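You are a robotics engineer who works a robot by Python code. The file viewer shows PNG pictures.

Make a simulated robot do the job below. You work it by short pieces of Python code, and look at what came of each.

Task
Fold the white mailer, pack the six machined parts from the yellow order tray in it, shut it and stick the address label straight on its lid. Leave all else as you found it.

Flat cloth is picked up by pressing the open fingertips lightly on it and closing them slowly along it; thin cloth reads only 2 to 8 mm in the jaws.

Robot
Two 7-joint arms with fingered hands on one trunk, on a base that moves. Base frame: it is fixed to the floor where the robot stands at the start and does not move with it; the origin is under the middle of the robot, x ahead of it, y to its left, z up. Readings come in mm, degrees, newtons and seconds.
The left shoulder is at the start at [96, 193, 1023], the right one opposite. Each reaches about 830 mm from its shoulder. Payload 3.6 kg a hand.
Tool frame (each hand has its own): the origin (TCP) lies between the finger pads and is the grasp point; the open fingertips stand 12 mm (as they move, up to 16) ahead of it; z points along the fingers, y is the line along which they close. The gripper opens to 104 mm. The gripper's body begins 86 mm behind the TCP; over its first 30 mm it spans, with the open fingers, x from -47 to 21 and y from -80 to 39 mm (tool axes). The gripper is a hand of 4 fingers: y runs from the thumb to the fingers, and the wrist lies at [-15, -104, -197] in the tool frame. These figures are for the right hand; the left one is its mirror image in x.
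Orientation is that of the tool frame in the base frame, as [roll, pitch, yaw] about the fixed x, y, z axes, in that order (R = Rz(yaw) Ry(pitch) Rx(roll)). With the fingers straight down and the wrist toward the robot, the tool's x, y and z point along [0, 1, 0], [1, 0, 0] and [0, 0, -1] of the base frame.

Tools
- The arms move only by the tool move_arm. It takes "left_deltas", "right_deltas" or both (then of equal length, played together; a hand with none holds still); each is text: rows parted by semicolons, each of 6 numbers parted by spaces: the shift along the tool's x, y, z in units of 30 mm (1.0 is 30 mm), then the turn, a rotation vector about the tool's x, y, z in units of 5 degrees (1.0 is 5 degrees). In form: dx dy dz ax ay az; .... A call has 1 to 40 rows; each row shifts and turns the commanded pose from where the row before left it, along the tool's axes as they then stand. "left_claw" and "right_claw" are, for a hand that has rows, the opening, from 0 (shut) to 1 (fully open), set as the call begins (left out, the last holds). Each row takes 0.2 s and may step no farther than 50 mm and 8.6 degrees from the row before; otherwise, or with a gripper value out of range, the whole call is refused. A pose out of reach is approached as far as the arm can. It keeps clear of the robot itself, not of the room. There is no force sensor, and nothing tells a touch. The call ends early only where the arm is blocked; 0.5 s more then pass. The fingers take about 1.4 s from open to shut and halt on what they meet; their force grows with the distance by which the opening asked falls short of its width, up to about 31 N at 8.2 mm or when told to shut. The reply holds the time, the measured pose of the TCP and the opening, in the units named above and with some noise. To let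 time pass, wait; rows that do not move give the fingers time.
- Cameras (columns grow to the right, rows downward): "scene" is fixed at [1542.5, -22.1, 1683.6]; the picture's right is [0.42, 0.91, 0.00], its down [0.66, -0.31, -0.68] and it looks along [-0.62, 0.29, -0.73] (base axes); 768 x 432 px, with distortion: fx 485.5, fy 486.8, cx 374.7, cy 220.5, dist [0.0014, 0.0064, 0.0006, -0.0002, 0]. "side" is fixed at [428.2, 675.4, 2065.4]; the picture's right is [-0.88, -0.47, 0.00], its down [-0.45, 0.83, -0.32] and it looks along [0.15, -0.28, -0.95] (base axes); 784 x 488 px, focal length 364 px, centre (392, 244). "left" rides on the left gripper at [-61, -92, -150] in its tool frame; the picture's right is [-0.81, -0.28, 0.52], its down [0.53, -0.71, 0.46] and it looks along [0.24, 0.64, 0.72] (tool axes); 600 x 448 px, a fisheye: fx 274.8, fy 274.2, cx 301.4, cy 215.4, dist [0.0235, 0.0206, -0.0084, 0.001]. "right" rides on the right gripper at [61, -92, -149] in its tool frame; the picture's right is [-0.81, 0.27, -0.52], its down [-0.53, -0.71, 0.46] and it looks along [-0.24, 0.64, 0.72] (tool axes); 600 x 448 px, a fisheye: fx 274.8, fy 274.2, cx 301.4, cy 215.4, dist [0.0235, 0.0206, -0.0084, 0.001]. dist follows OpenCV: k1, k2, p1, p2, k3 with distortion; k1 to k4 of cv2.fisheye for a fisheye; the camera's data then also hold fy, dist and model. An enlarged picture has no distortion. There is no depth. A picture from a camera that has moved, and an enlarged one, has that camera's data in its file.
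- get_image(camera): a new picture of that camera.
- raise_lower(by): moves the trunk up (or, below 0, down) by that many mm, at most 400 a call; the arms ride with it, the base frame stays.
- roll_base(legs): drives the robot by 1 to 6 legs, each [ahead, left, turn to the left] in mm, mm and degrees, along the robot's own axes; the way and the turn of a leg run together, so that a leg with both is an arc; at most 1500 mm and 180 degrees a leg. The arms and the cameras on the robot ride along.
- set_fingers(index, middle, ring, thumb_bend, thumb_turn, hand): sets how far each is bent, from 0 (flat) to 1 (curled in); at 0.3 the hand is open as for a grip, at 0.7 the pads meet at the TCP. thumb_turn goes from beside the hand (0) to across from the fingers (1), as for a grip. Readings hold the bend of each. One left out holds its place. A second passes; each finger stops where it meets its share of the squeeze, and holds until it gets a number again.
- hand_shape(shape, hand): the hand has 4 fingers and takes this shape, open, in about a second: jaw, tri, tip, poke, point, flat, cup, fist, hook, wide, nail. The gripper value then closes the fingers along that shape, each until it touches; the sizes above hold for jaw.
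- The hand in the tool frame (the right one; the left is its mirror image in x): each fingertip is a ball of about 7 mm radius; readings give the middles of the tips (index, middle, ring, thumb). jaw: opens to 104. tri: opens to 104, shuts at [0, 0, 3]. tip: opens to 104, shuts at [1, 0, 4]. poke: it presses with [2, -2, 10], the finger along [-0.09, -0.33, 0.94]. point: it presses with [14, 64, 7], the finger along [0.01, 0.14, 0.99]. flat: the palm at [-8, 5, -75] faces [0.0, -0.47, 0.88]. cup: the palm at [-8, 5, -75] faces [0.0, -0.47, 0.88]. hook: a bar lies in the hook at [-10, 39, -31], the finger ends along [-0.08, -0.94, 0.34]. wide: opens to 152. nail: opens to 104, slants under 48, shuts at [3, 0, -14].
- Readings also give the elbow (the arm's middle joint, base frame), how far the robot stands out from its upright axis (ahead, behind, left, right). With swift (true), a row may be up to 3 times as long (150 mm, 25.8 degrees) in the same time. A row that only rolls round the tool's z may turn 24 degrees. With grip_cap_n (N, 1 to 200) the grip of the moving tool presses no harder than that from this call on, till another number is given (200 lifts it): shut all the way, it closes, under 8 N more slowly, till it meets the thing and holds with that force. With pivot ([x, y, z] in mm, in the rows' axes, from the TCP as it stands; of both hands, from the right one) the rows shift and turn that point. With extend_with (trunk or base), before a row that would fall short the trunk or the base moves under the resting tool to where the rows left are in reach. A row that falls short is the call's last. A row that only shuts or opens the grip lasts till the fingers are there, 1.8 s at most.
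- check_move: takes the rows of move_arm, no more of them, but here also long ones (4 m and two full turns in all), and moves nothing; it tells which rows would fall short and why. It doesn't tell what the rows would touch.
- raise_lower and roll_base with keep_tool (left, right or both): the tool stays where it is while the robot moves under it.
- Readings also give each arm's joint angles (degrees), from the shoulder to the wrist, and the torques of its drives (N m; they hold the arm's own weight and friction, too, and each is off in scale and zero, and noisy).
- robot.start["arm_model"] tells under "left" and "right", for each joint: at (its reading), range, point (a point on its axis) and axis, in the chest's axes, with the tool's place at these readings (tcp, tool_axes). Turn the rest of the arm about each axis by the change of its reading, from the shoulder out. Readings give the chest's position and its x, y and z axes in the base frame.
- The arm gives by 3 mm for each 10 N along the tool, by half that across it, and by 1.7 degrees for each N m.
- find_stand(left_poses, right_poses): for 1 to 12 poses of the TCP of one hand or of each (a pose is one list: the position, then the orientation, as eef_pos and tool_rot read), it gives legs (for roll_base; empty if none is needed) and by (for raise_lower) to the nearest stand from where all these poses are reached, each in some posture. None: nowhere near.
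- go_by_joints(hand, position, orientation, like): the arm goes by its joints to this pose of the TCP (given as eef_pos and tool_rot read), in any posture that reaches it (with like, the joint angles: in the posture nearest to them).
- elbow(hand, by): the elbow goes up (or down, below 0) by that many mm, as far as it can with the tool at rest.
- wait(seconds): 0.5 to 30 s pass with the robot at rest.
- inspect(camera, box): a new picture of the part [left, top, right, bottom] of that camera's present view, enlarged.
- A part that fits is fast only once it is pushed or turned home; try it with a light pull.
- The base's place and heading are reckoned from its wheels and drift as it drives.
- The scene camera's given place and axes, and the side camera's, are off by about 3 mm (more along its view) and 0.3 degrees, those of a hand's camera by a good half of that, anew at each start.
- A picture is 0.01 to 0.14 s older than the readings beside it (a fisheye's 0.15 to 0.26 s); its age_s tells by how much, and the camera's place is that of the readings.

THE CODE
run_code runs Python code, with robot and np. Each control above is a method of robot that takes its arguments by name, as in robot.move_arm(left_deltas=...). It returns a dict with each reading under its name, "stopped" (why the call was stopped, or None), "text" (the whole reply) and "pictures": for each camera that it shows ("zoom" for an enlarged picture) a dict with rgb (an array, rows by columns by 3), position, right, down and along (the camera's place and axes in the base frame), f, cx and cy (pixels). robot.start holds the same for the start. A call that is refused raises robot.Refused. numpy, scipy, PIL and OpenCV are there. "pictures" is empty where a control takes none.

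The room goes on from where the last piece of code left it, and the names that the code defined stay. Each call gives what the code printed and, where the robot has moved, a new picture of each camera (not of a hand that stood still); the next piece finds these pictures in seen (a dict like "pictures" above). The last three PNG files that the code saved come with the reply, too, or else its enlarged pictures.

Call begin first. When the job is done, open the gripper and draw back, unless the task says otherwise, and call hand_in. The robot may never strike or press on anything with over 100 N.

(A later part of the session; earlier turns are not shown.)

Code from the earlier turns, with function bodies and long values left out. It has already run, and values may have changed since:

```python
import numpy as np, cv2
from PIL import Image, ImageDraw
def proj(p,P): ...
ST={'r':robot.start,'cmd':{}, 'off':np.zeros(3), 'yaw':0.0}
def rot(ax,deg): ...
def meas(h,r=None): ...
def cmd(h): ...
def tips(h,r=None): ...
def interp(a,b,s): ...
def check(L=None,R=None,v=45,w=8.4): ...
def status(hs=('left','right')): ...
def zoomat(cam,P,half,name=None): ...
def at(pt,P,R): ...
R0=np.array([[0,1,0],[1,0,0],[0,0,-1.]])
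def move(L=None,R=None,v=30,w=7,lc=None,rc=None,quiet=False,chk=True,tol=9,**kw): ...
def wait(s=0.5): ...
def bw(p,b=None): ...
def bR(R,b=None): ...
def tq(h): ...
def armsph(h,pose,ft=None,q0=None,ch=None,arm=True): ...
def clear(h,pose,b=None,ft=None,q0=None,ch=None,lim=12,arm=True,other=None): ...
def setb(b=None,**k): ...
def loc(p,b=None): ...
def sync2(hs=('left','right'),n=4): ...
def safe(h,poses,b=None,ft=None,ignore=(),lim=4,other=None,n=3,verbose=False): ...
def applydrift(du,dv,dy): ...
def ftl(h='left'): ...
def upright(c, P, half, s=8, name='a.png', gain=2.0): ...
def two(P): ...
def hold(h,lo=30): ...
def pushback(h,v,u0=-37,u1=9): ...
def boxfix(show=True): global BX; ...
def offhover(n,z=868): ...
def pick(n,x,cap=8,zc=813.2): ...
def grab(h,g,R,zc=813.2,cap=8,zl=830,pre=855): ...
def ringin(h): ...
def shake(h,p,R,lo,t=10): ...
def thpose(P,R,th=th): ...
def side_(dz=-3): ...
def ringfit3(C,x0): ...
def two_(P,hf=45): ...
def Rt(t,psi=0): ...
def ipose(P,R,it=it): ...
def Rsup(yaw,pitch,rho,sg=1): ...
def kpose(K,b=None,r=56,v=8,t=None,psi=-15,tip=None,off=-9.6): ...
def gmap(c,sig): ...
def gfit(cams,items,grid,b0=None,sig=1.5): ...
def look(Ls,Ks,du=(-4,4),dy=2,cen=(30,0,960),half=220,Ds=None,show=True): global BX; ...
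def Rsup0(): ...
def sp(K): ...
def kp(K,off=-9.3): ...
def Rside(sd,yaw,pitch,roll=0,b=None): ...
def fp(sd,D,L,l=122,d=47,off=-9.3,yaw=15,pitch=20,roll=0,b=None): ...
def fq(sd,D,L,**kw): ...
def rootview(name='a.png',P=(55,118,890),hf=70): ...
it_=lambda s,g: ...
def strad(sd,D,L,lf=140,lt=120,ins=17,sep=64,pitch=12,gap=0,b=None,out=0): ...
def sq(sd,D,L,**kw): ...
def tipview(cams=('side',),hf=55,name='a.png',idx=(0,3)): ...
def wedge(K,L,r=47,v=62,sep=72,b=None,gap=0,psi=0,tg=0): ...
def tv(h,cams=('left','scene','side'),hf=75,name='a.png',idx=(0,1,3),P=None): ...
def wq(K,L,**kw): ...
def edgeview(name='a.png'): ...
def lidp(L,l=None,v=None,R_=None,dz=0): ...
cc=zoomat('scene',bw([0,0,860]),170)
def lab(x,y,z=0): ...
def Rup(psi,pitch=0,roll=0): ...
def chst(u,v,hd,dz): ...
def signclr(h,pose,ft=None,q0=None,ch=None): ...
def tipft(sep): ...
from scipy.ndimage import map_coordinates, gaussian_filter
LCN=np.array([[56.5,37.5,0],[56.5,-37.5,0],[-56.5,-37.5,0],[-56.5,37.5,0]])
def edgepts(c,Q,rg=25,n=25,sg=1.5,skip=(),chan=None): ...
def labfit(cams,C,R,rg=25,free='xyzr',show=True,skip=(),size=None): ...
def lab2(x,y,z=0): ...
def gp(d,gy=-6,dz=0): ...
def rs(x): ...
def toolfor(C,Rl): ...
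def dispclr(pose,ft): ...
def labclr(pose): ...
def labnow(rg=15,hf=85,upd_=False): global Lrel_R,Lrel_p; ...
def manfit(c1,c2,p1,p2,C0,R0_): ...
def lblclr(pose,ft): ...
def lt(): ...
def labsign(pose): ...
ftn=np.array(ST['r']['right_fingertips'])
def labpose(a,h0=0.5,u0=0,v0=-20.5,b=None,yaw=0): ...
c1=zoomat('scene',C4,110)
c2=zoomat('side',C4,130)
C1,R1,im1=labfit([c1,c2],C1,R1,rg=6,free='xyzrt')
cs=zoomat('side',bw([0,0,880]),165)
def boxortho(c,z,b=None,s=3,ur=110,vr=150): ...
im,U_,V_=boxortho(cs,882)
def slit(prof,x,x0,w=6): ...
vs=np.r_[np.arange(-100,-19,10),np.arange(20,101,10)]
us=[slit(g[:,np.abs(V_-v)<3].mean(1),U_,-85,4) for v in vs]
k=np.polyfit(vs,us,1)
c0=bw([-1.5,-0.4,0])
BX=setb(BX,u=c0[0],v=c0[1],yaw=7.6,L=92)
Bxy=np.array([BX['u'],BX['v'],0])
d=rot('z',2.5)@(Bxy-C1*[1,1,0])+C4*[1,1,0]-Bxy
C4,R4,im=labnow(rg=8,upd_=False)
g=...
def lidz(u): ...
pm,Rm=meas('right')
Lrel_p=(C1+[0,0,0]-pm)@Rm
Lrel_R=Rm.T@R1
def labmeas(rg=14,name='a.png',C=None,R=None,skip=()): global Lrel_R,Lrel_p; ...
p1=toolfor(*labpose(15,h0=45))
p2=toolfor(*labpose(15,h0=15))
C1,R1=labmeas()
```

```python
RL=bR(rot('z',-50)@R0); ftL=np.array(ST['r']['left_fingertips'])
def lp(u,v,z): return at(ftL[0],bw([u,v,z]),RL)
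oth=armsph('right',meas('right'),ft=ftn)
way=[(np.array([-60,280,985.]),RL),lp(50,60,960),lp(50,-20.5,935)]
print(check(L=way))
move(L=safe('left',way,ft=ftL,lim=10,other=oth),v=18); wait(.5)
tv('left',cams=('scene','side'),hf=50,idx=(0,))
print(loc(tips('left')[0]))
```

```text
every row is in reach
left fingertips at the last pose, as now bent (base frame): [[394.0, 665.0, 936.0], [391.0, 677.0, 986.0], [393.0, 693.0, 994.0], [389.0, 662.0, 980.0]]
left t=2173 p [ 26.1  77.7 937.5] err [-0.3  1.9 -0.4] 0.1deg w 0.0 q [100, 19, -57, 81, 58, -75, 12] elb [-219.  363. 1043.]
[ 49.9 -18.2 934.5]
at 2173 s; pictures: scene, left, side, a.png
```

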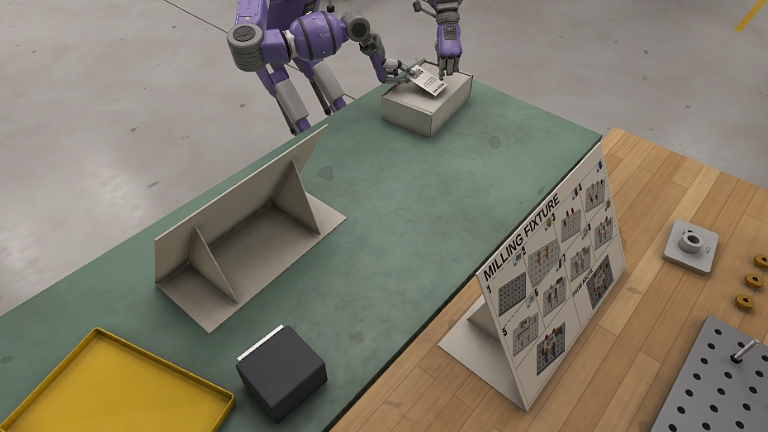

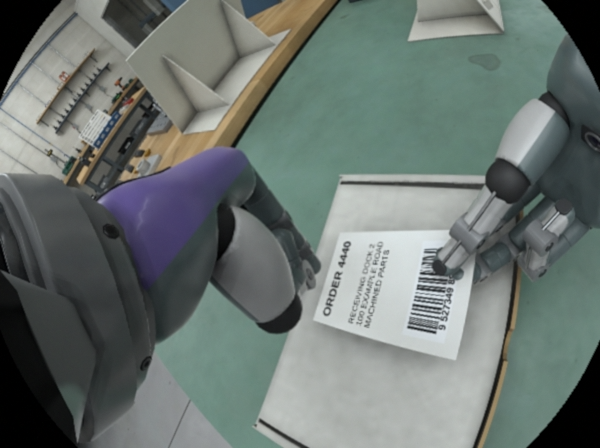

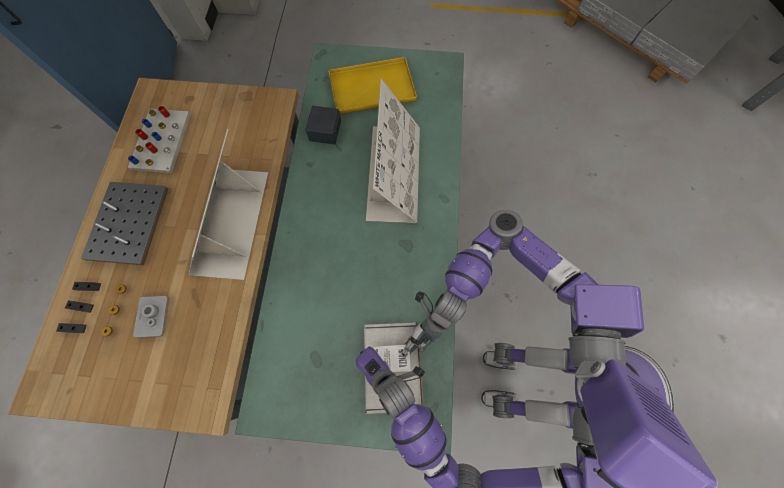

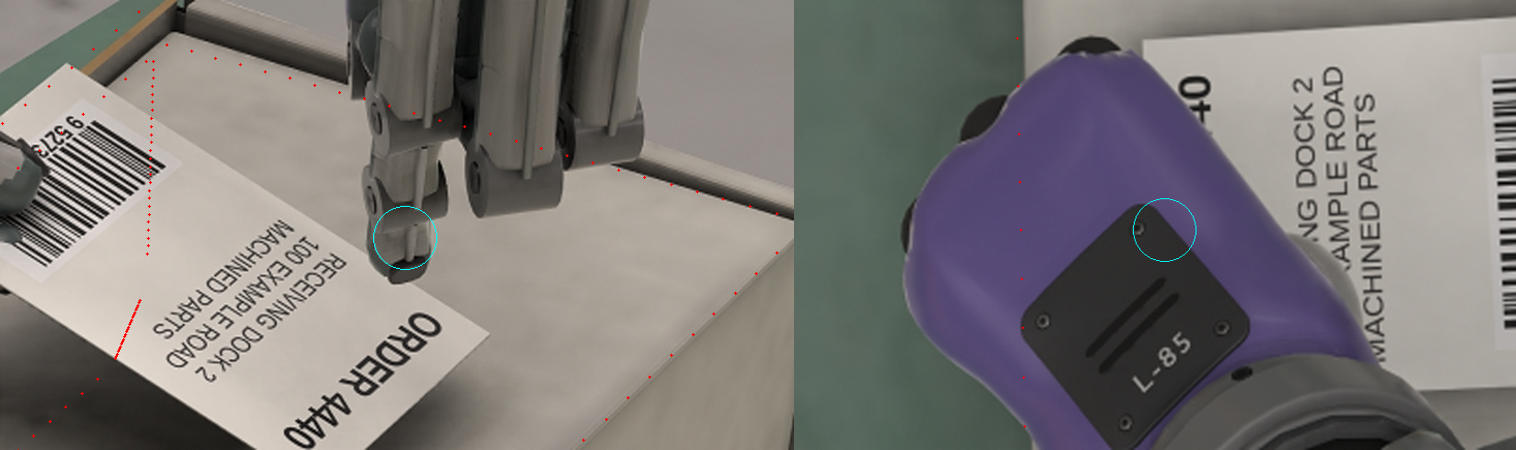

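```python
def inbox(C,R):
    Rb_=bR(np.eye(3)).T@R; X=loc(C+LCN@R.T)
    print('   far mid',X[:2].mean(0).round(1),'centre',X.mean(0).round(1),'yaw(long) %.2f yaw(edge) %.2f tilt %.1f roll %.1f'%(np.degrees(np.arctan2(Rb_[1,0],Rb_[0,0])),np.degrees(np.arctan2(-Rb_[0,1],Rb_[1,1])),-np.degrees(np.arcsin(Rb_[2,0])),np.degrees(np.arcsin(Rb_[2,1]))),'heights',(X[:,2]-lidz(X[:,0])).round(1))
def lview(C,R,rg=14,name='a.png'):
    cl=zoomat('left',C,85); Cl,Rl_,i1=labfit([cl],C,R,rg=rg,free='xyzrt'); inbox(Cl,Rl_)
    c1=zoomat('scene',C,100); c2=zoomat('side',C,115); Cf,Rf,i2=labfit([c1,c2],C,R,rg=rg*0.6,free='xyzrt'); inbox(Cf,Rf)
    Image.fromarray(np.hstack([i1,i2])).save(name); return Cf,Rf,Cl,Rl_
_=lview(C1,R1,name='b.png')
pc,Rc=cmd('right'); Lrel_p=(C1-pc)@Rc; Lrel_R=Rc.T@R1   # relative to the commanded pose
move(R=[toolfor(*labpose(15,h0=h)) for h in (8,3)],v=3); wait(.5)
pc,Rc=cmd('right'); Cf,Rf,Cl,Rl_=lview(pc+Rc@Lrel_p,Rc@Lrel_R)
print(clear('right',meas('right'),ft=ftn,lim=15,arm=False)[0])
```

```text
label [-22.2  65.  915.6] yaw 6.52 slope x -15.9 y -0.7 rms 0.34 [[25, 20, 23, 25]]
   far mid [ 55.3 -23.8 900.1] centre [  1.  -22.8 915.6] yaw(long) -1.08 yaw(edge) -0.86 tilt 15.9 roll -0.7 heights [17.  18.1 52.2 51.2]
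label [-22.5  66.2 911.9] yaw 7.61 slope x -15.3 y -0.3 rms 1.21 [[25, 25, 16, 22], [6, 25, 20, 17]]
   far mid [ 55.3 -21.5 897. ] centre [  0.8 -21.5 911.9] yaw(long) 0.01 yaw(edge) 0.09 tilt 15.3 roll -0.3 heights [14.2 14.6 47.7 47.3]
right t=2175 p [-62.   46.5 914.3] err [-1.4  0.5  0.6] 0.4deg w 0.0 q [98, 50, -75, 118, -111, 58, 16] elb [-331. -310. 1053.]
label [-22.2  66.4 904.7] yaw 6.05 slope x -15.2 y -0.7 rms 0.40 [[25, 20, 23, 25]]
   far mid [ 55.6 -22.9 889.9] centre [  1.1 -21.4 904.7] yaw(long) -1.55 yaw(edge) -1.37 tilt 15.2 roll -0.7 heights [ 6.9  7.8 40.6 39.7]
label [-22.4  67.7 901.5] yaw 7.14 slope x -14.6 y 0.1 rms 1.31 [[25, 25, 15, 25], [7, 25, 21, 16]]
   far mid [ 55.8 -20.5 887.3] centre [  1.1 -20.1 901.5] yaw(long) -0.46 yaw(edge) -0.48 tilt 14.6 roll 0.1 heights [ 4.7  4.6 36.5 36.5]
{'index-F': 12, 'middle-F': 11, 'ring-F': 14}
at 2176 s; pictures: scene, right, side
```

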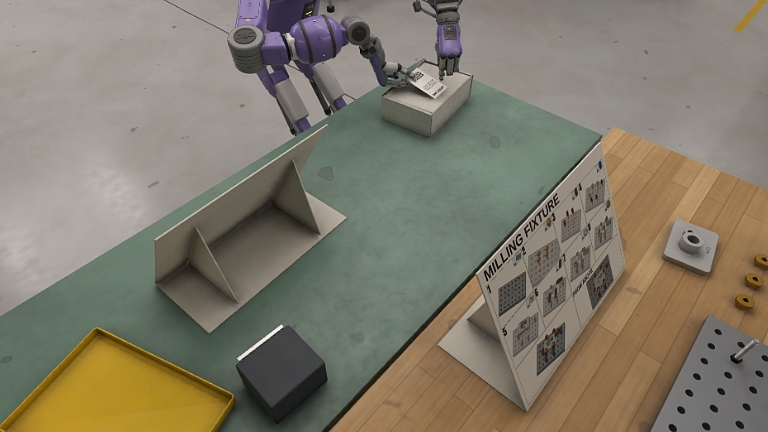

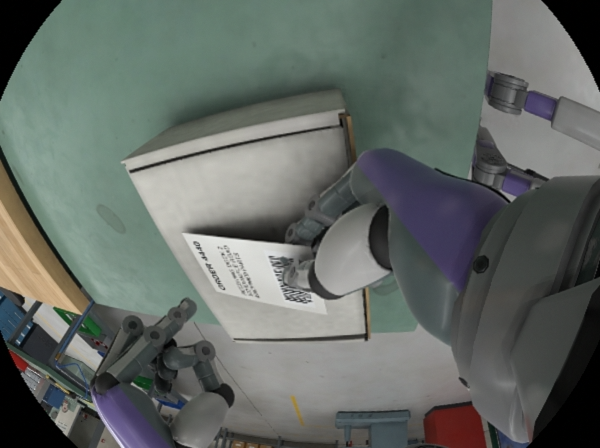

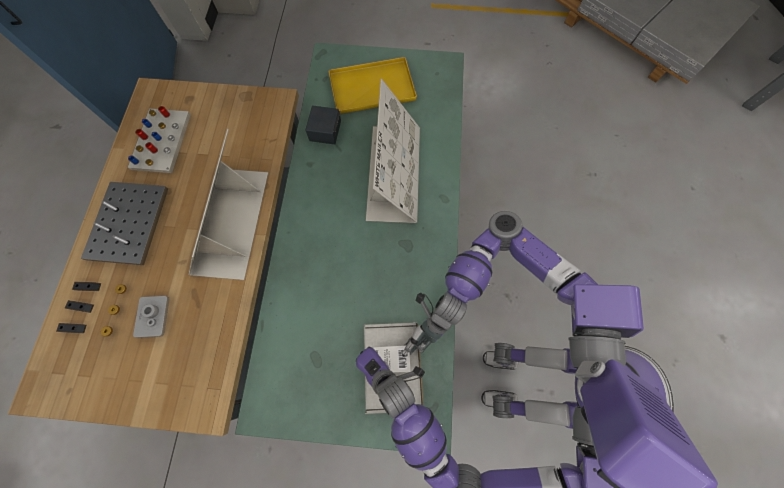

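```python
pc,Rc=cmd('right'); Lrel_p=(Cf-pc)@Rc; Lrel_R=Rc.T@Rf
move(R=[toolfor(*labpose(14.6,h0=h)) for h in (2,0.3)],v=1.5); wait(.5)
pc,Rc=cmd('right'); Cf,Rf,Cl,Rl_=lview(pc+Rc@Lrel_p,Rc@Lrel_R,rg=8); print(ST['r']['right_fingertips'])
Image.fromarray(zoomat('scene',bw([40,-20,885]),55)['rgb']).save('c.png')
```

```text
right t=2177 p [-61.7  47.4 913.1] err [-2.1  2.   3.8] 0.2deg w 0.0 q [98, 50, -75, 117, -110, 58, 15] elb [-332. -315. 1053.]
label [-22.6  66.7 903.1] yaw 6.75 slope x -16.4 y 2.1 rms 0.41 [[25, 20, 22, 25]]
   far mid [ 55.  -21.8 887.2] centre [  0.7 -21.  903.1] yaw(long) -0.85 yaw(edge) -1.48 tilt 16.4 roll 2.1 heights [ 5.9  3.2 38.3 41. ]
label [-23.5  67.8 897.4] yaw 7.62 slope x -15.3 y -1.4 rms 1.76 [[25, 25, 6, 16], [8, 25, 20, 17]]
   far mid [ 54.5 -19.8 882.5] centre [  0.  -19.8 897.4] yaw(long) 0.02 yaw(edge) 0.39 tilt 15.3 roll -1.4 heights [-1.   0.8 33.8 32.1]
[[8.9, 7.9, 4.7], [-8.4, 4.2, 2.4], [-24.2, -5.0, -64.0], [0.0, -5.9, 2.2]]
at 2177 s; pictures: scene, side, c.png
```

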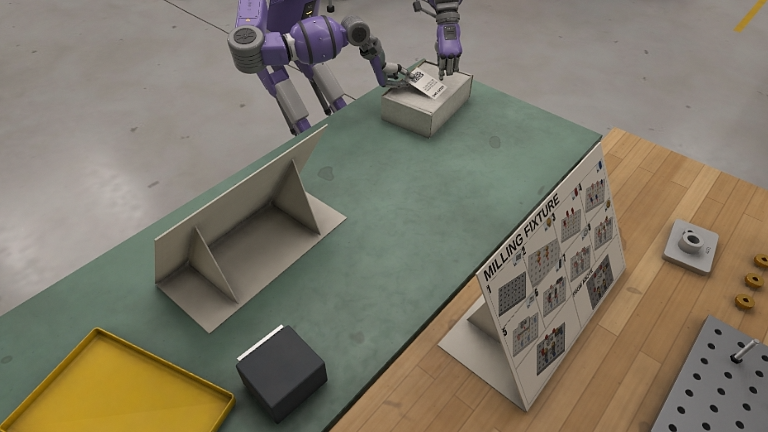

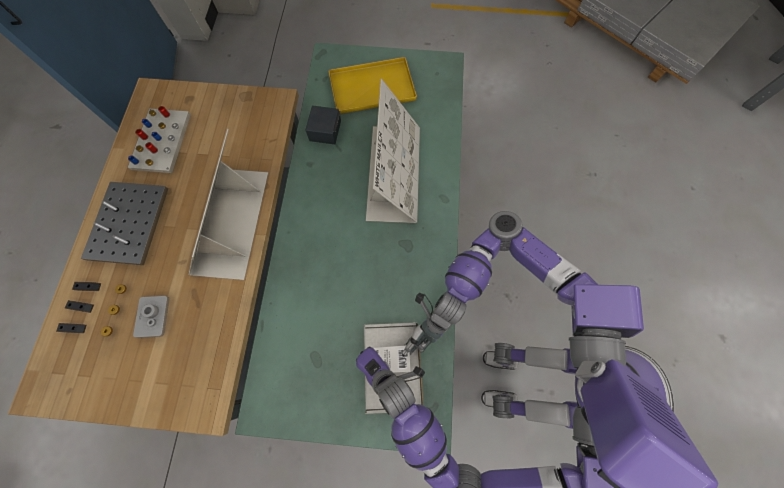

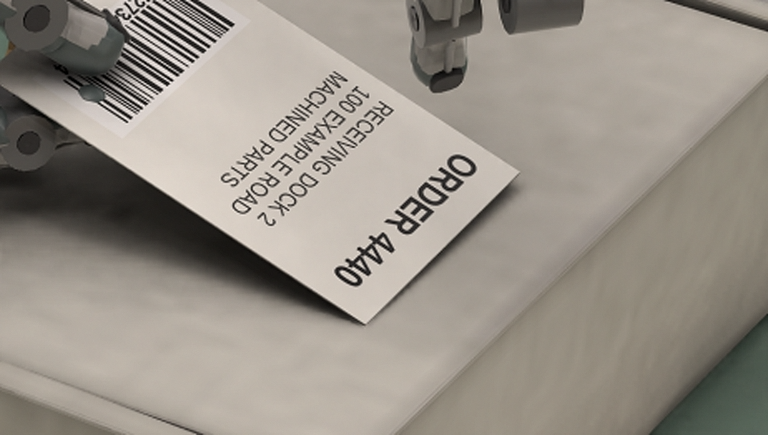

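```python
Image.fromarray(zoomat('scene',bw([-70,-70,890]),65)['rgb']).save('a.png')
Image.fromarray(np.hstack([zoomat('right',bw([-75,-70,885]),45)['rgb'],zoomat('left',bw([-75,-60,890]),55)['rgb']])).save('b.png')
print(tq('right')); status()
print(clear('right',meas('right'),ft=np.array(ST['r']['right_fingertips']),lim=20,arm=False)[0])
```

```text
[11.6  3.1  5.3  0.1 -0.   0.3  0.1]
left t=2177 p [ 26.7  77.8 938.2] err [0.3 2.  0.3] 0.1deg w 0.0 q [100, 19, -57, 81, 58, -75, 12] elb [-219.  365. 1042.]
right t=2177 p [-61.8  47.5 912.9] err [-2.2  2.   3.6] 0.1deg w 0.0 q [98, 50, -75, 117, -110, 58, 15] elb [-330. -313. 1054.]
{'palm-F': 15, 'index-F': 10, 'middle-F': 10, 'ring-F': 13, 'index-L': 19, 'indextip-L': 20, 'middle-L': 20, 'index-K': 19, 'middle-K': 20}
at 2177 s; pictures: a.png, b.png
```

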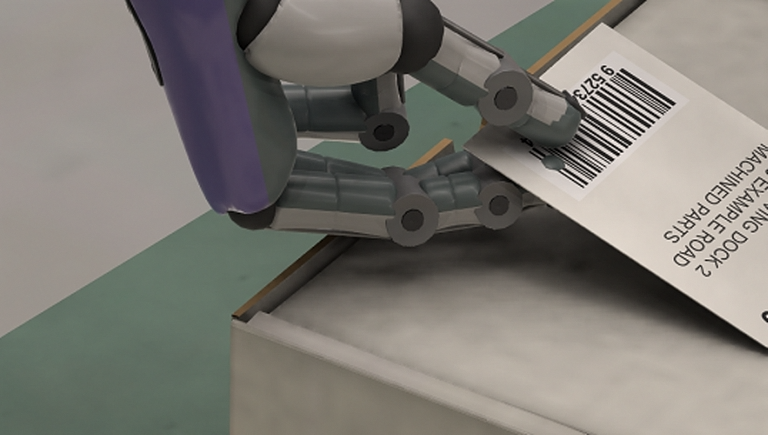

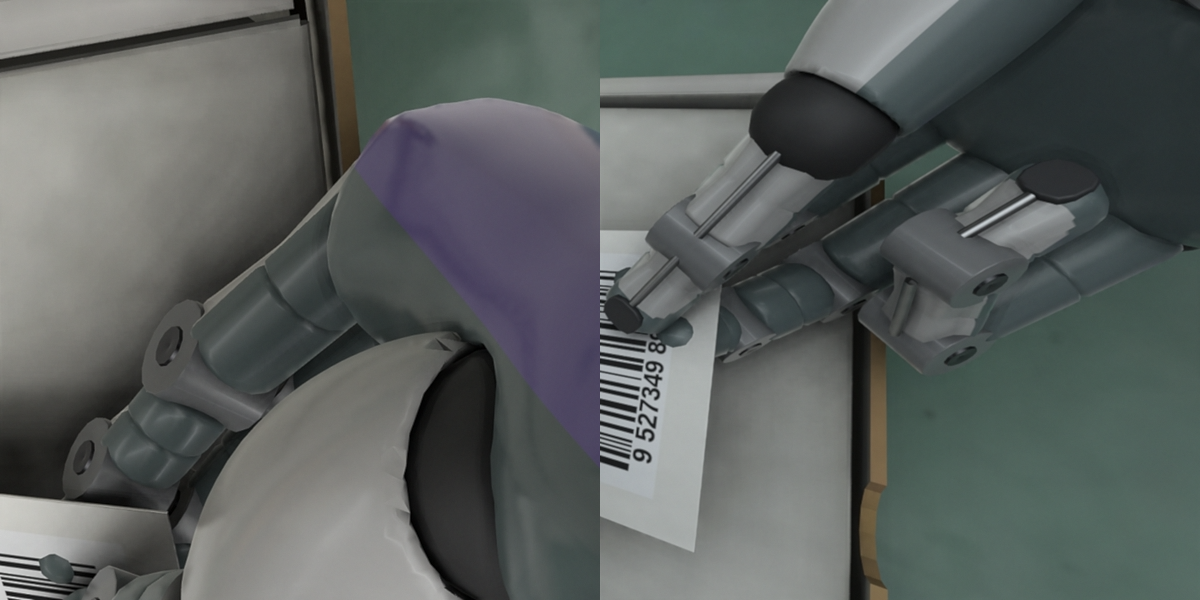

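```python
move(R=[toolfor(*labpose(15.5,h0=5)),toolfor(*labpose(20,h0=7))],v=3,w=2); wait(.5); print(tq('right'),ST['r']['right_fingertips'])
pc,Rc=cmd('right'); Cf,Rf,Cl,Rl_=lview(pc+Rc@Lrel_p,Rc@Lrel_R,rg=16)
Image.fromarray(zoomat('scene',bw([-30,-40,890]),85)['rgb']).save('c.png')
cs2=zoomat('side',bw([0,0,880]),165); Image.fromarray(np.hstack([boxortho(cs,881)[0],boxortho(cs2,881)[0]])).save('b.png')
```

```text
right t=2179 p [-57.3  47.2 926.5] err [-0.6  1.4  1.6] 0.4deg w 0.0 q [101, 48, -74, 114, -102, 63, 13] elb [-318. -306. 1063.]
[14.4  3.3  9.3  0.6 -0.  -0.6  0. ] [[8.9, 7.9, 4.7], [-9.2, 4.4, 2.5], [-24.8, -5.9, -61.4], [0.2, -4.6, 3.2]]
label [-20.6  66.5 911. ] yaw 6.50 slope x -21.1 y -0.2 rms 0.22 [[25, 19, 21, 25]]
   far mid [ 55.4 -22.5 890.6] centre [  2.7 -21.5 911. ] yaw(long) -1.10 yaw(edge) -1.03 tilt 21.1 roll -0.2 heights [ 7.9  8.2 52.  51.7]
label [-21.1  67.8 908.1] yaw 7.45 slope x -20.6 y 0.6 rms 1.42 [[25, 25, 16, 23], [6, 24, 21, 17]]
   far mid [ 55.3 -20.3 888.2] centre [  2.4 -20.1 908.1] yaw(long) -0.15 yaw(edge) -0.37 tilt 20.6 roll 0.6 heights [ 6.   5.3 48.2 48.9]
at 2179 s; pictures: scene, right, side, c.png, b.png
```

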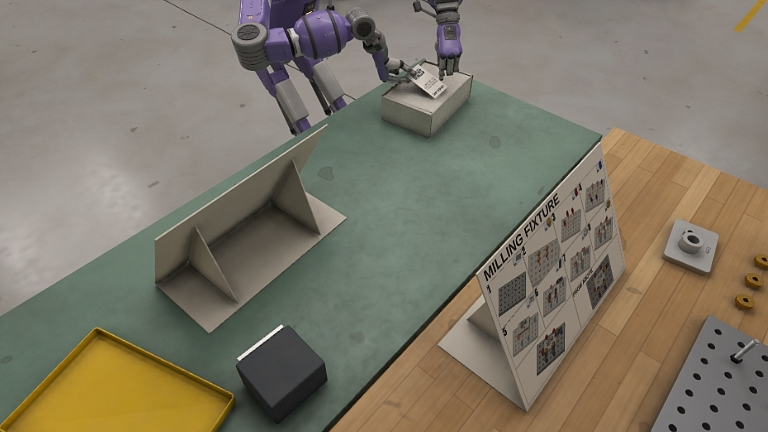

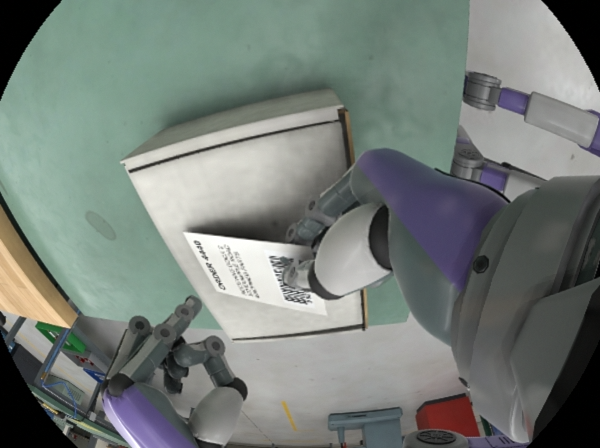

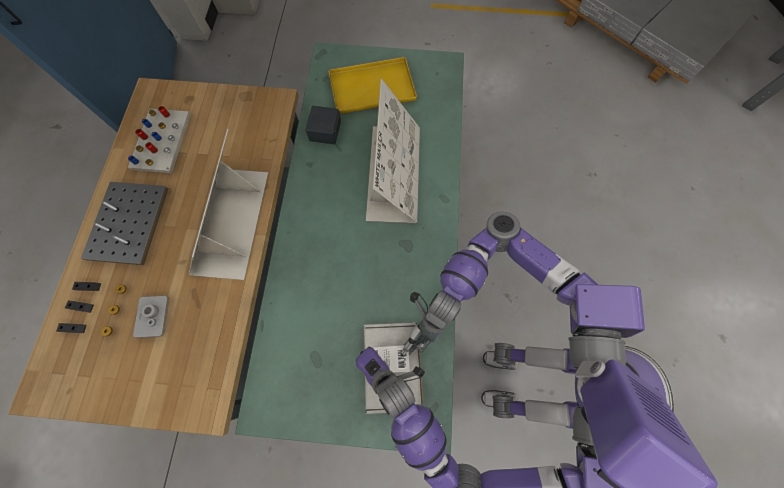

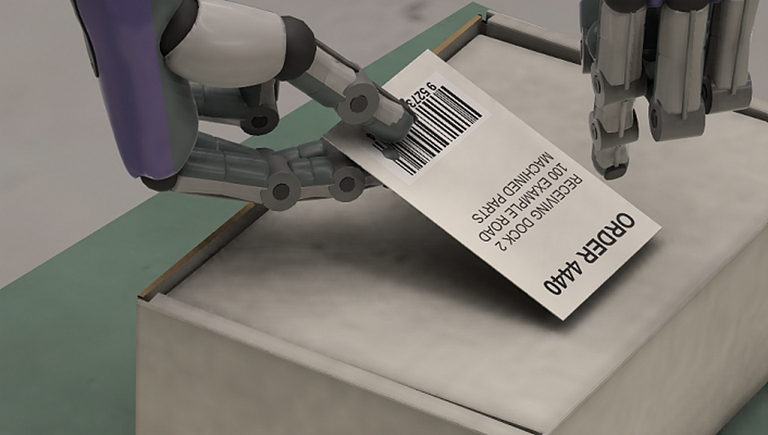

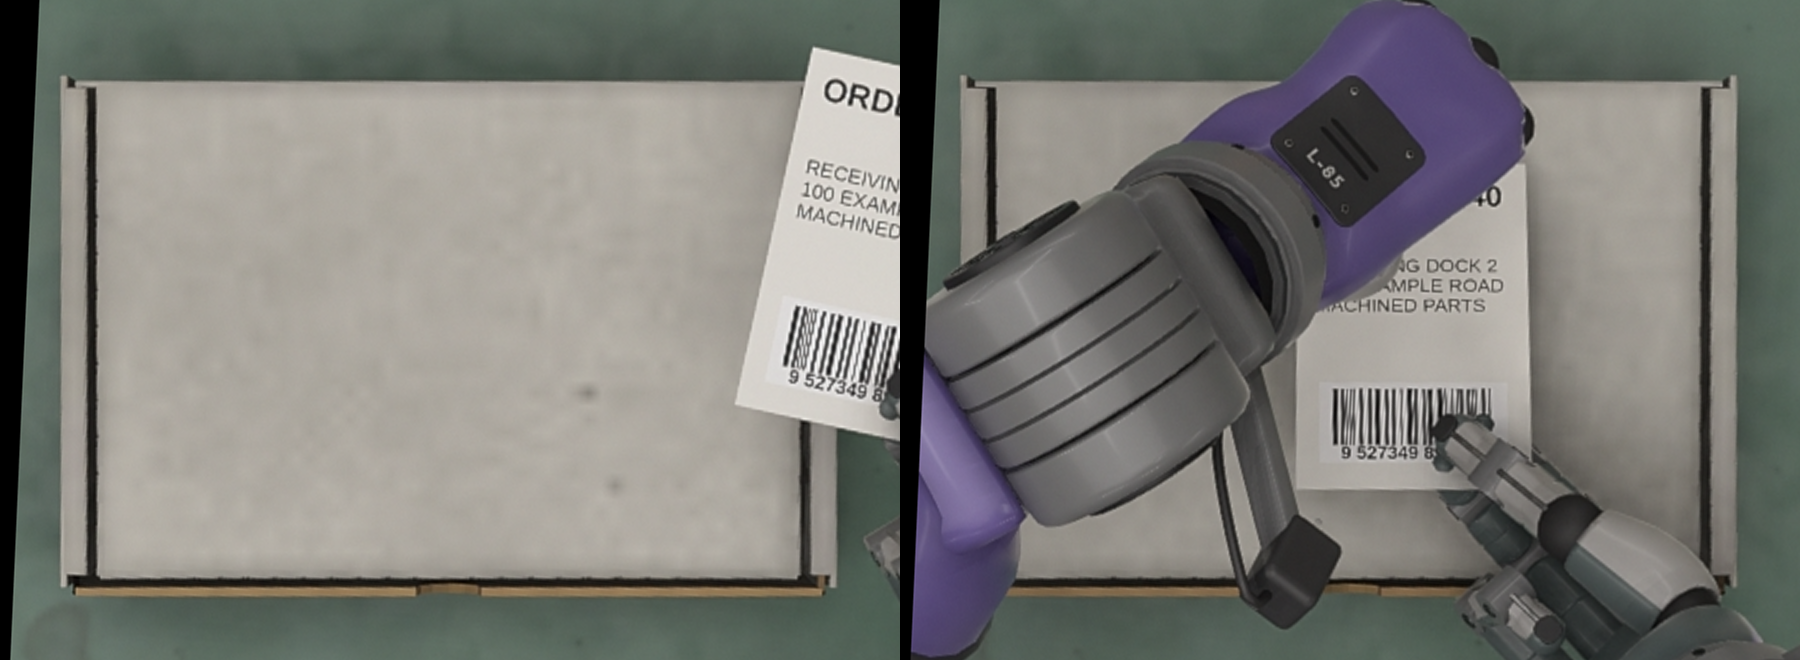

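```python
pc,Rc=cmd('right'); eu=bR(np.eye(3))[:,0]; ev=bR(np.eye(3))[:,1]
g=(pc+eu*1.0+[0,0,-5.2],Rc)
move(R=[interp((pc,Rc),g,.6),g],v=1.5); wait(.5); print(tq('right'),ST['r']['right_fingertips'])
Cf,Rf,Cl,Rl_=lview(Cf+eu+[0,0,-5],Rf,rg=12)
Image.fromarray(zoomat('scene',bw([40,-20,885]),55)['rgb']).save('c.png')
Image.fromarray(zoomat('right',bw([50,-20,885]),50)['rgb']).save('b.png')
```

```text
right t=2181 p [-58.8  45.3 919.4] err [-3.  -0.6 -0.3] 0.2deg w 0.0 q [101, 48, -74, 113, -103, 62, 13] elb [-319. -308. 1060.]
[15.   2.8  9.2  0.6 -0.  -0.5  0.1] [[8.9, 7.9, 4.7], [-9.2, 4.4, 2.5], [-24.8, -5.9, -61.4], [0.2, -4.6, 3.2]]
label [-20.   65.6 905.7] yaw 6.43 slope x -20.7 y 0.1 rms 0.26 [[25, 20, 23, 25]]
   far mid [ 56.  -23.5 885.7] centre [  3.2 -22.5 905.7] yaw(long) -1.17 yaw(edge) -1.21 tilt 20.7 roll 0.1 heights [ 3.1  3.1 46.2 46.3]
label [-20.4  66.8 902.7] yaw 7.30 slope x -19.9 y 0.7 rms 1.08 [[25, 25, 15, 25], [7, 24, 21, 16]]
   far mid [ 56.1 -21.4 883.4] centre [  3.  -21.2 902.7] yaw(long) -0.30 yaw(edge) -0.56 tilt 19.9 roll 0.7 heights [ 1.3  0.4 42.  43. ]
at 2181 s; pictures: scene, right, side, c.png, b.png
```

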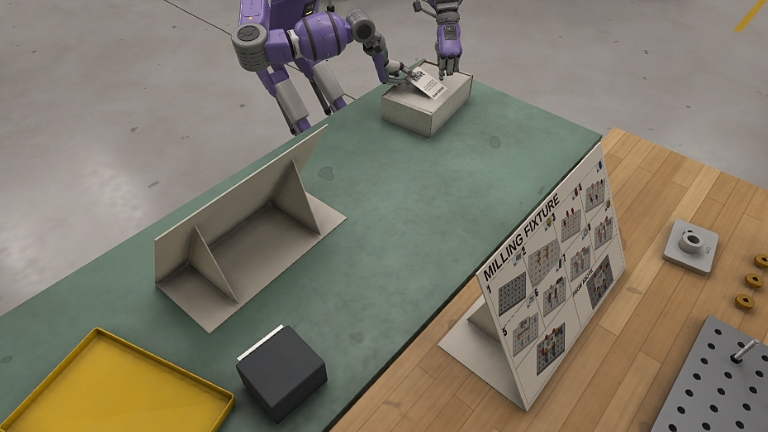

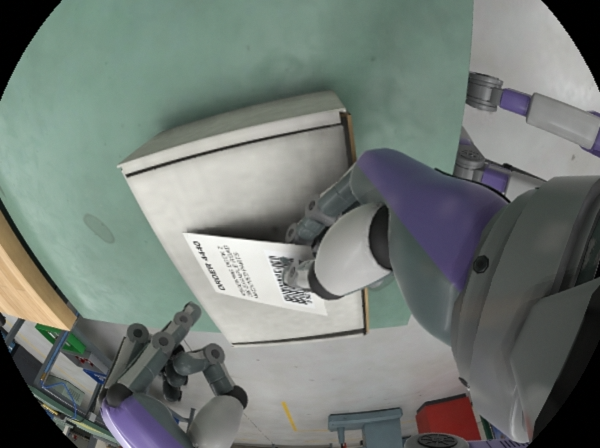

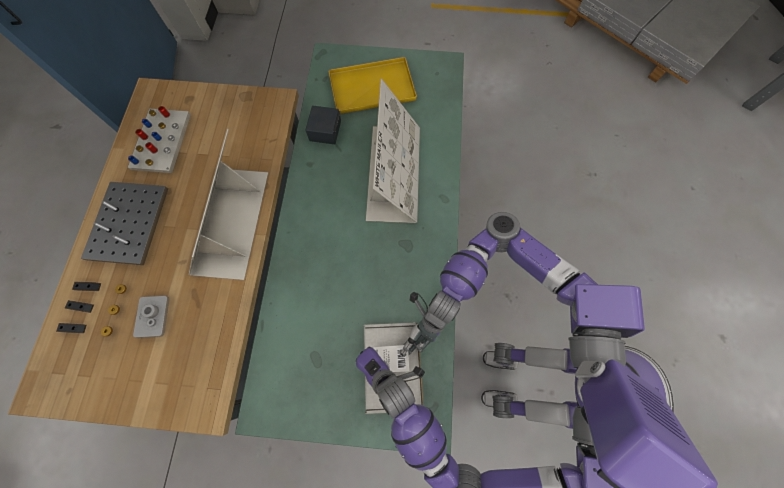

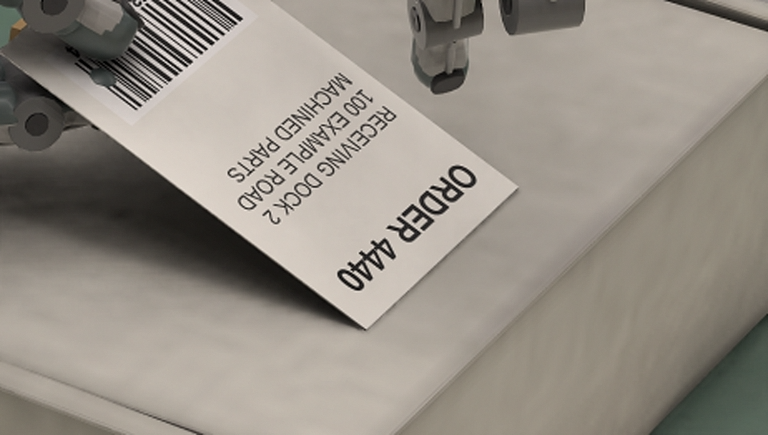

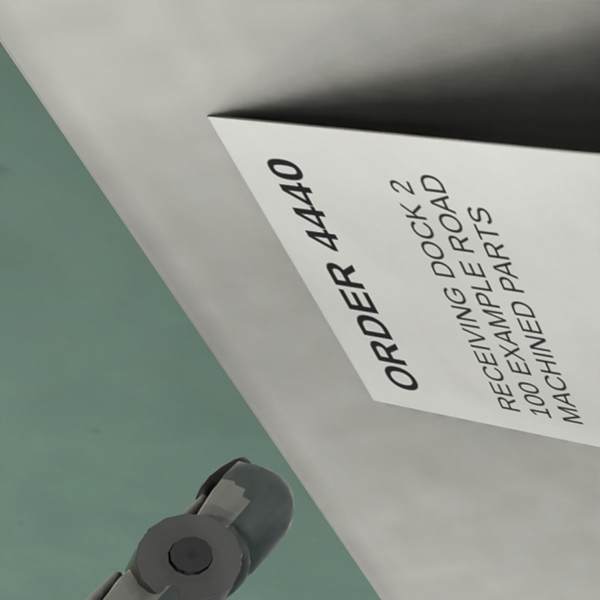

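```python
def lstep(u,v,z,vv=3):
    move(L=[lp(u,v,z)],v=vv,quiet=True); wait(.5); print('cmd z',z,'tip',loc(tips('left')[0]).round(1),'tq',tq('left'),ST['r']['left_fingertips'][0])
lstep(51,-22.5,910,6); lstep(51,-22.5,900)
Image.fromarray(np.hstack([zoomat('right',bw([50,-20,890]),35)['rgb'],zoomat('left',bw([50,-20,890]),35)['rgb']])).save('b.png')
tv('left',cams=('scene','right'),hf=35,idx=(0,))
```

```text
cmd z 910 tip [ 51.5 -20.  910.7] tq [18.3  0.2  6.4  2.  -0.2  0.5  0.1] [-1.7, 1.2, 2.9]
cmd z 900 tip [ 51.6 -20.2 899.9] tq [18.4  0.1  6.   2.5 -0.1  0.5  0.1] [-1.7, 1.2, 2.9]
at 2185 s; pictures: scene, left, side, b.png, a.png
```

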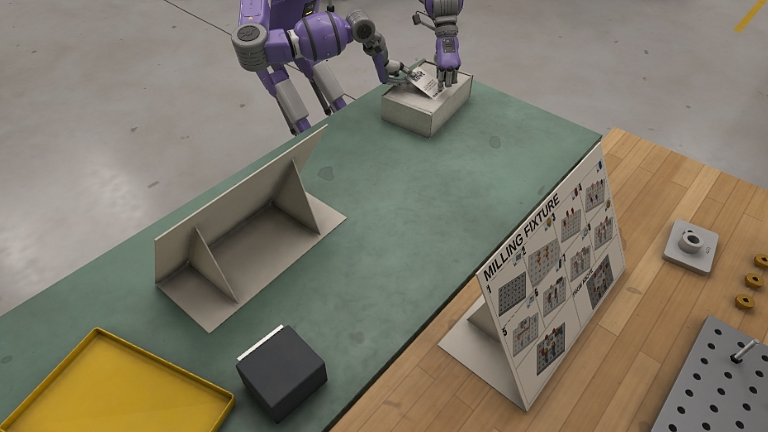

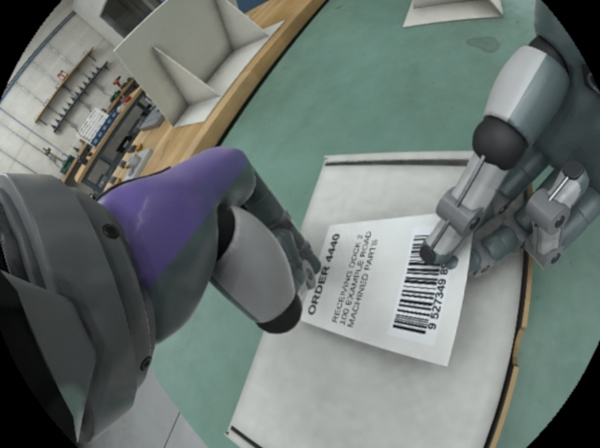

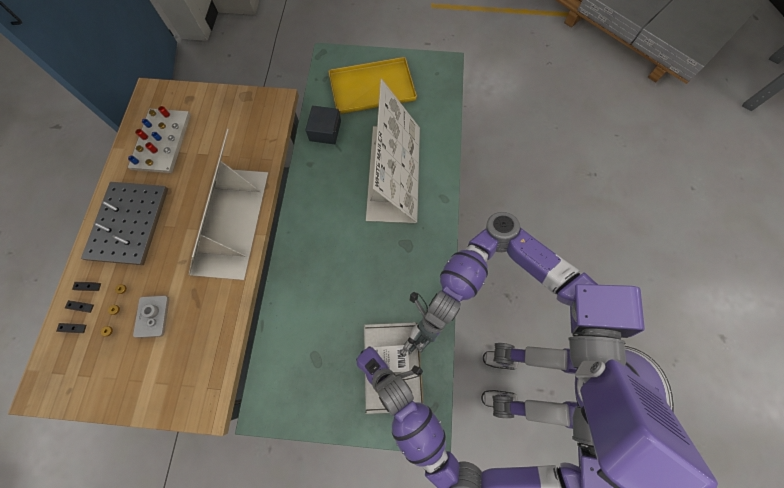

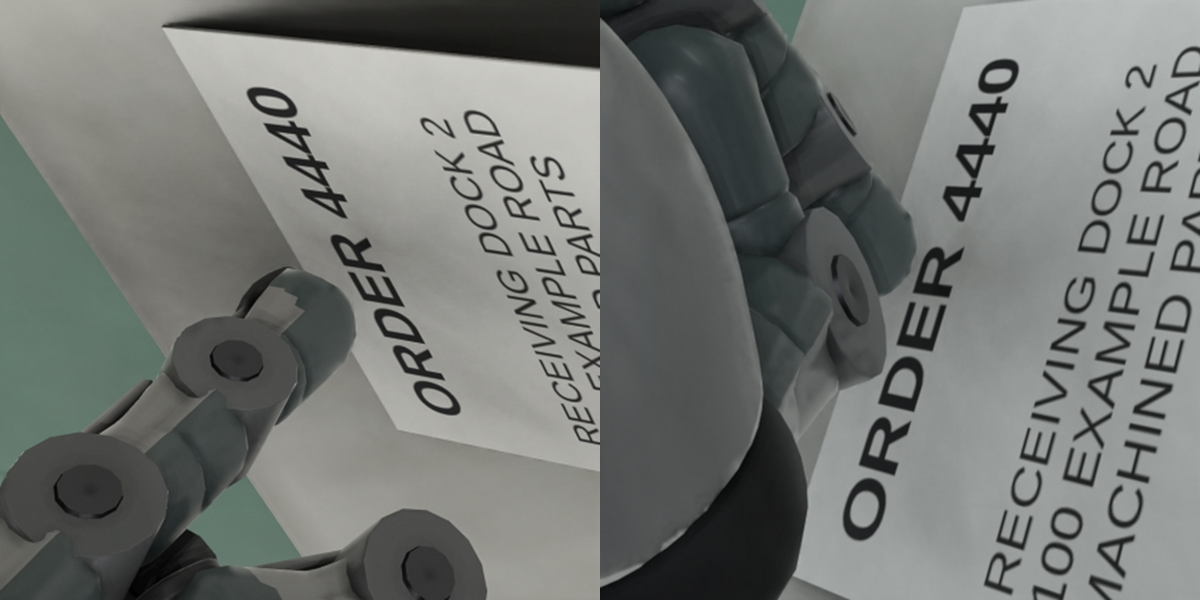

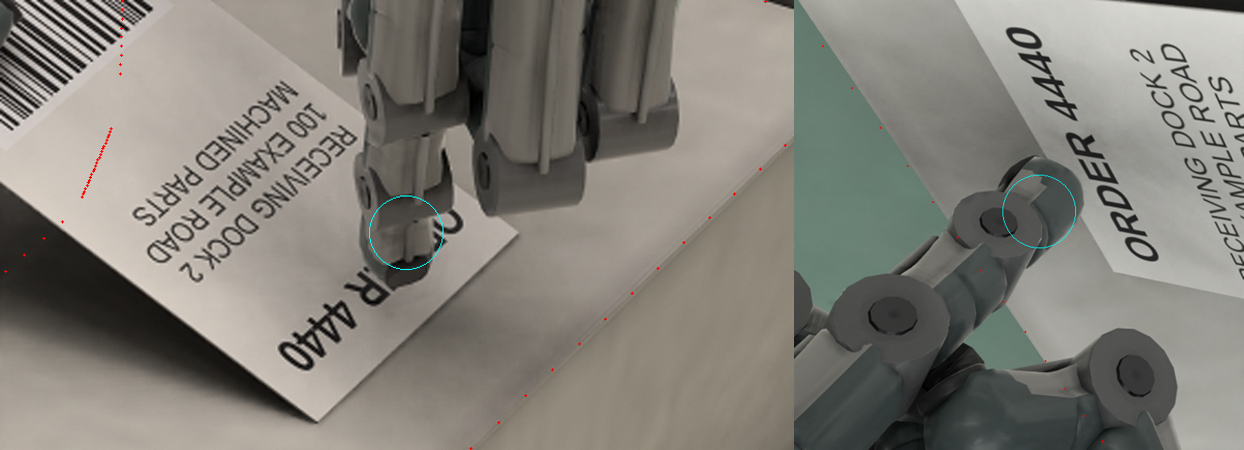

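```python
t0=tq('left')[0]
for z in (897,895.5,894.5,893.5,892.5,891.5):
    lstep(50.5,-22.5,z,1.5)
    if t0-tq('left')[0]>2.6: break
zpin=z
Cf2,Rf2,Cl2,Rl2=lview(Cf,Rf,rg=8); print(ST['r']['right_fingertips'])
Image.fromarray(np.hstack([zoomat('right',bw([50,-20,890]),35)['rgb'],zoomat('left',bw([50,-20,890]),35)['rgb']])).save('b.png')
```

```text
cmd z 897 tip [ 52.1 -21.2 897.4] tq [18.4  0.2  6.1  2.5 -0.2  0.5  0.1] [-1.7, 1.2, 2.9]
cmd z 895.5 tip [ 51.1 -21.6 894.8] tq [18.3  0.5  6.1  2.  -0.2  0.6  0. ] [-1.7, 1.2, 2.9]
cmd z 894.5 tip [ 51.1 -21.6 894.8] tq [18.1  0.3  6.3  2.6 -0.2  0.5  0.1] [-1.7, 1.2, 2.9]
cmd z 893.5 tip [ 50.8 -22.1 894.5] tq [17.2  0.2  5.6  2.2 -0.1  0.3  0. ] [-1.7, 1.2, 2.9]
cmd z 892.5 tip [ 49.6 -21.6 894.4] tq [15.9  0.6  4.8  2.  -0.1  0.1  0. ] [-2.3, -0.1, 2.8]
cmd z 891.5 tip [ 51.5 -21.6 893.8] tq [15.3  0.8  4.4  1.4 -0.  -0.1 -0. ] [-2.3, -0.1, 2.8]
label [-19.9  67.2 905.2] yaw 6.47 slope x -20.7 y 0.1 rms 0.48 [[12, 20, 24, 25]]
   far mid [ 56.3 -21.9 885.2] centre [  3.5 -20.8 905.2] yaw(long) -1.13 yaw(edge) -1.17 tilt 20.7 roll 0.1 heights [ 2.6  2.5 45.7 45.8]
label [-20.5  66.9 902.5] yaw 7.38 slope x -19.8 y 0.6 rms 1.43 [[24, 25, 15, 18], [8, 24, 21, 14]]
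   far mid [ 56.1 -21.2 883.4] centre [  2.9 -21.  902.5] yaw(long) -0.22 yaw(edge) -0.45 tilt 19.8 roll 0.6 heights [ 1.2  0.3 41.8 42.6]
[[8.9, 7.9, 4.7], [-9.2, 4.4, 2.5], [-24.8, -5.9, -61.4], [0.2, -4.6, 3.2]]
at 2191 s; pictures: scene, left, side, b.png
```

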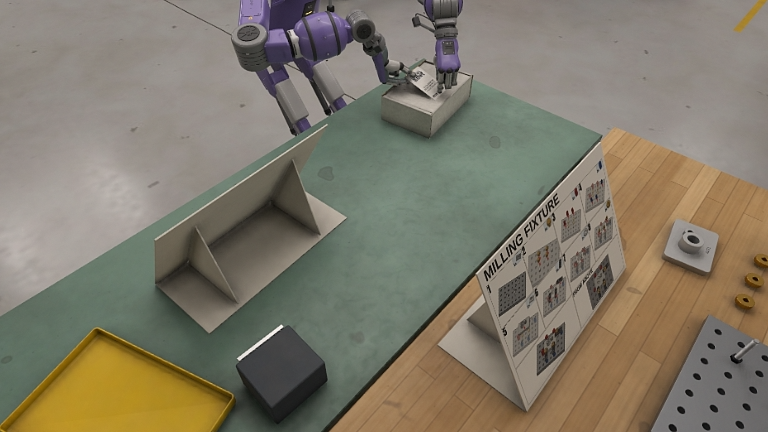

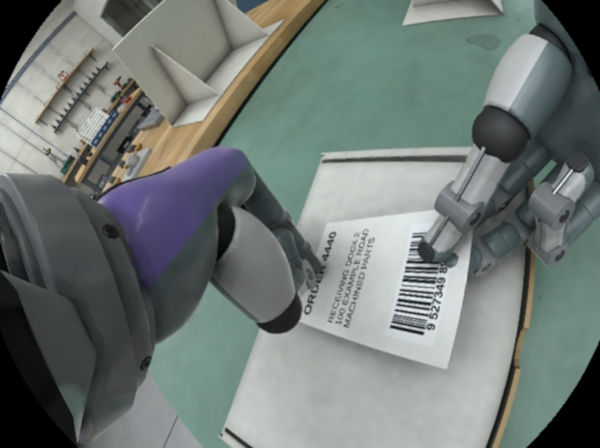

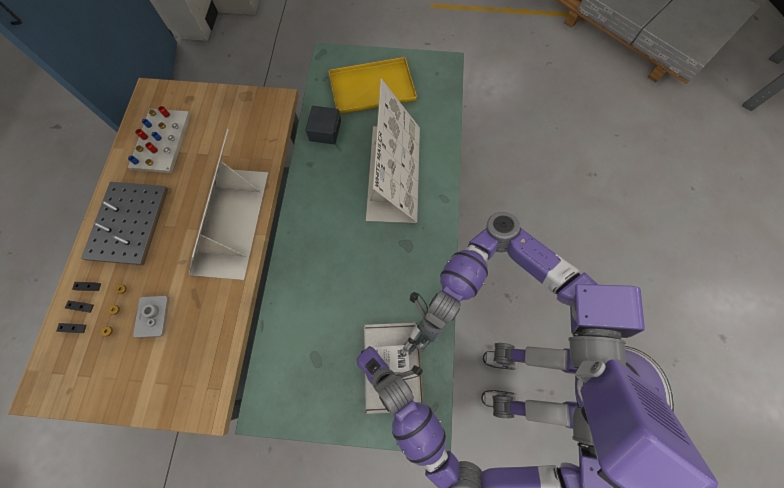

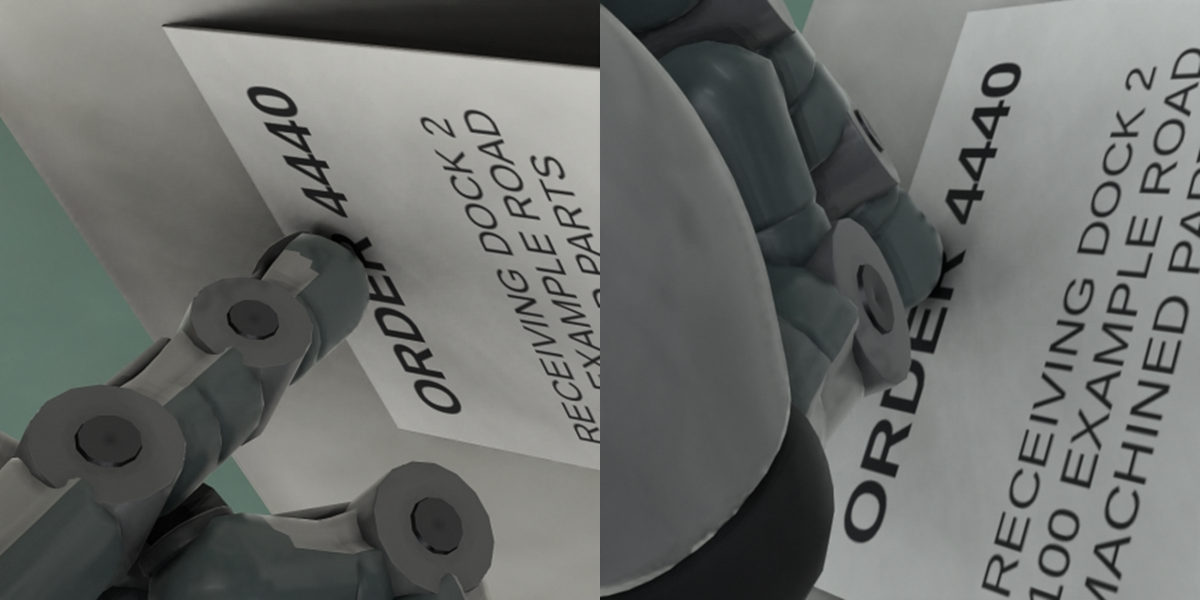

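```python
pm,Rm=meas('right')
cj=zoomat('scene',pm+Rm@[8,20,-35],60)
I=Image.fromarray(cj['rgb']); D=ImageDraw.Draw(I)
for y in range(-10,61,10):
    for z in range(-90,21,10):
        x_,y_=proj(cj,(pm+Rm@[17,y,z])[None])[0]; D.ellipse([x_-1.5,y_-1.5,x_+1.5,y_+1.5],fill=(255,0,0))
        if y==60: D.text((x_,y_+3),str(z),fill=(255,255,0))
        if z==-90: D.text((x_-18,y_-4),str(y),fill=(0,255,255))
I.resize((I.width*3//2,I.height*3//2)).save('a.png')
n,P,r,q,e=armsph('right',(pm,Rm),ft=np.array(ST['r']['right_fingertips']))
for a_,b_,c_ in zip(n,(P-pm)@Rm,r):
    if a_.startswith(('index','ring')): print(a_,b_.round(0),c_)
```

```text
index [  9.  31. -71.] 8.0
index [  9.  28. -59.] 8.0
index [  9.  24. -48.] 8.0
index [  9.  21. -37.] 8.0
index [  9.  17. -24.] 8.0
index [  9.  13. -12.] 8.0
indextip [ 9. 11. -4.] 7.0
indextip [9. 8. 5.] 7.0
ring [-29.  32. -71.] 8.0
ring [-28.  28. -59.] 8.0
ring [-27.  25. -48.] 8.0
ring [-26.  22. -37.] 8.0
ring [-25.  10. -41.] 8.0
ring [-24.  -3. -44.] 8.0
ringtip [-25.  -4. -53.] 7.0
ringtip [-25.  -6. -61.] 7.0
at 2191 s; pictures: a.png
```

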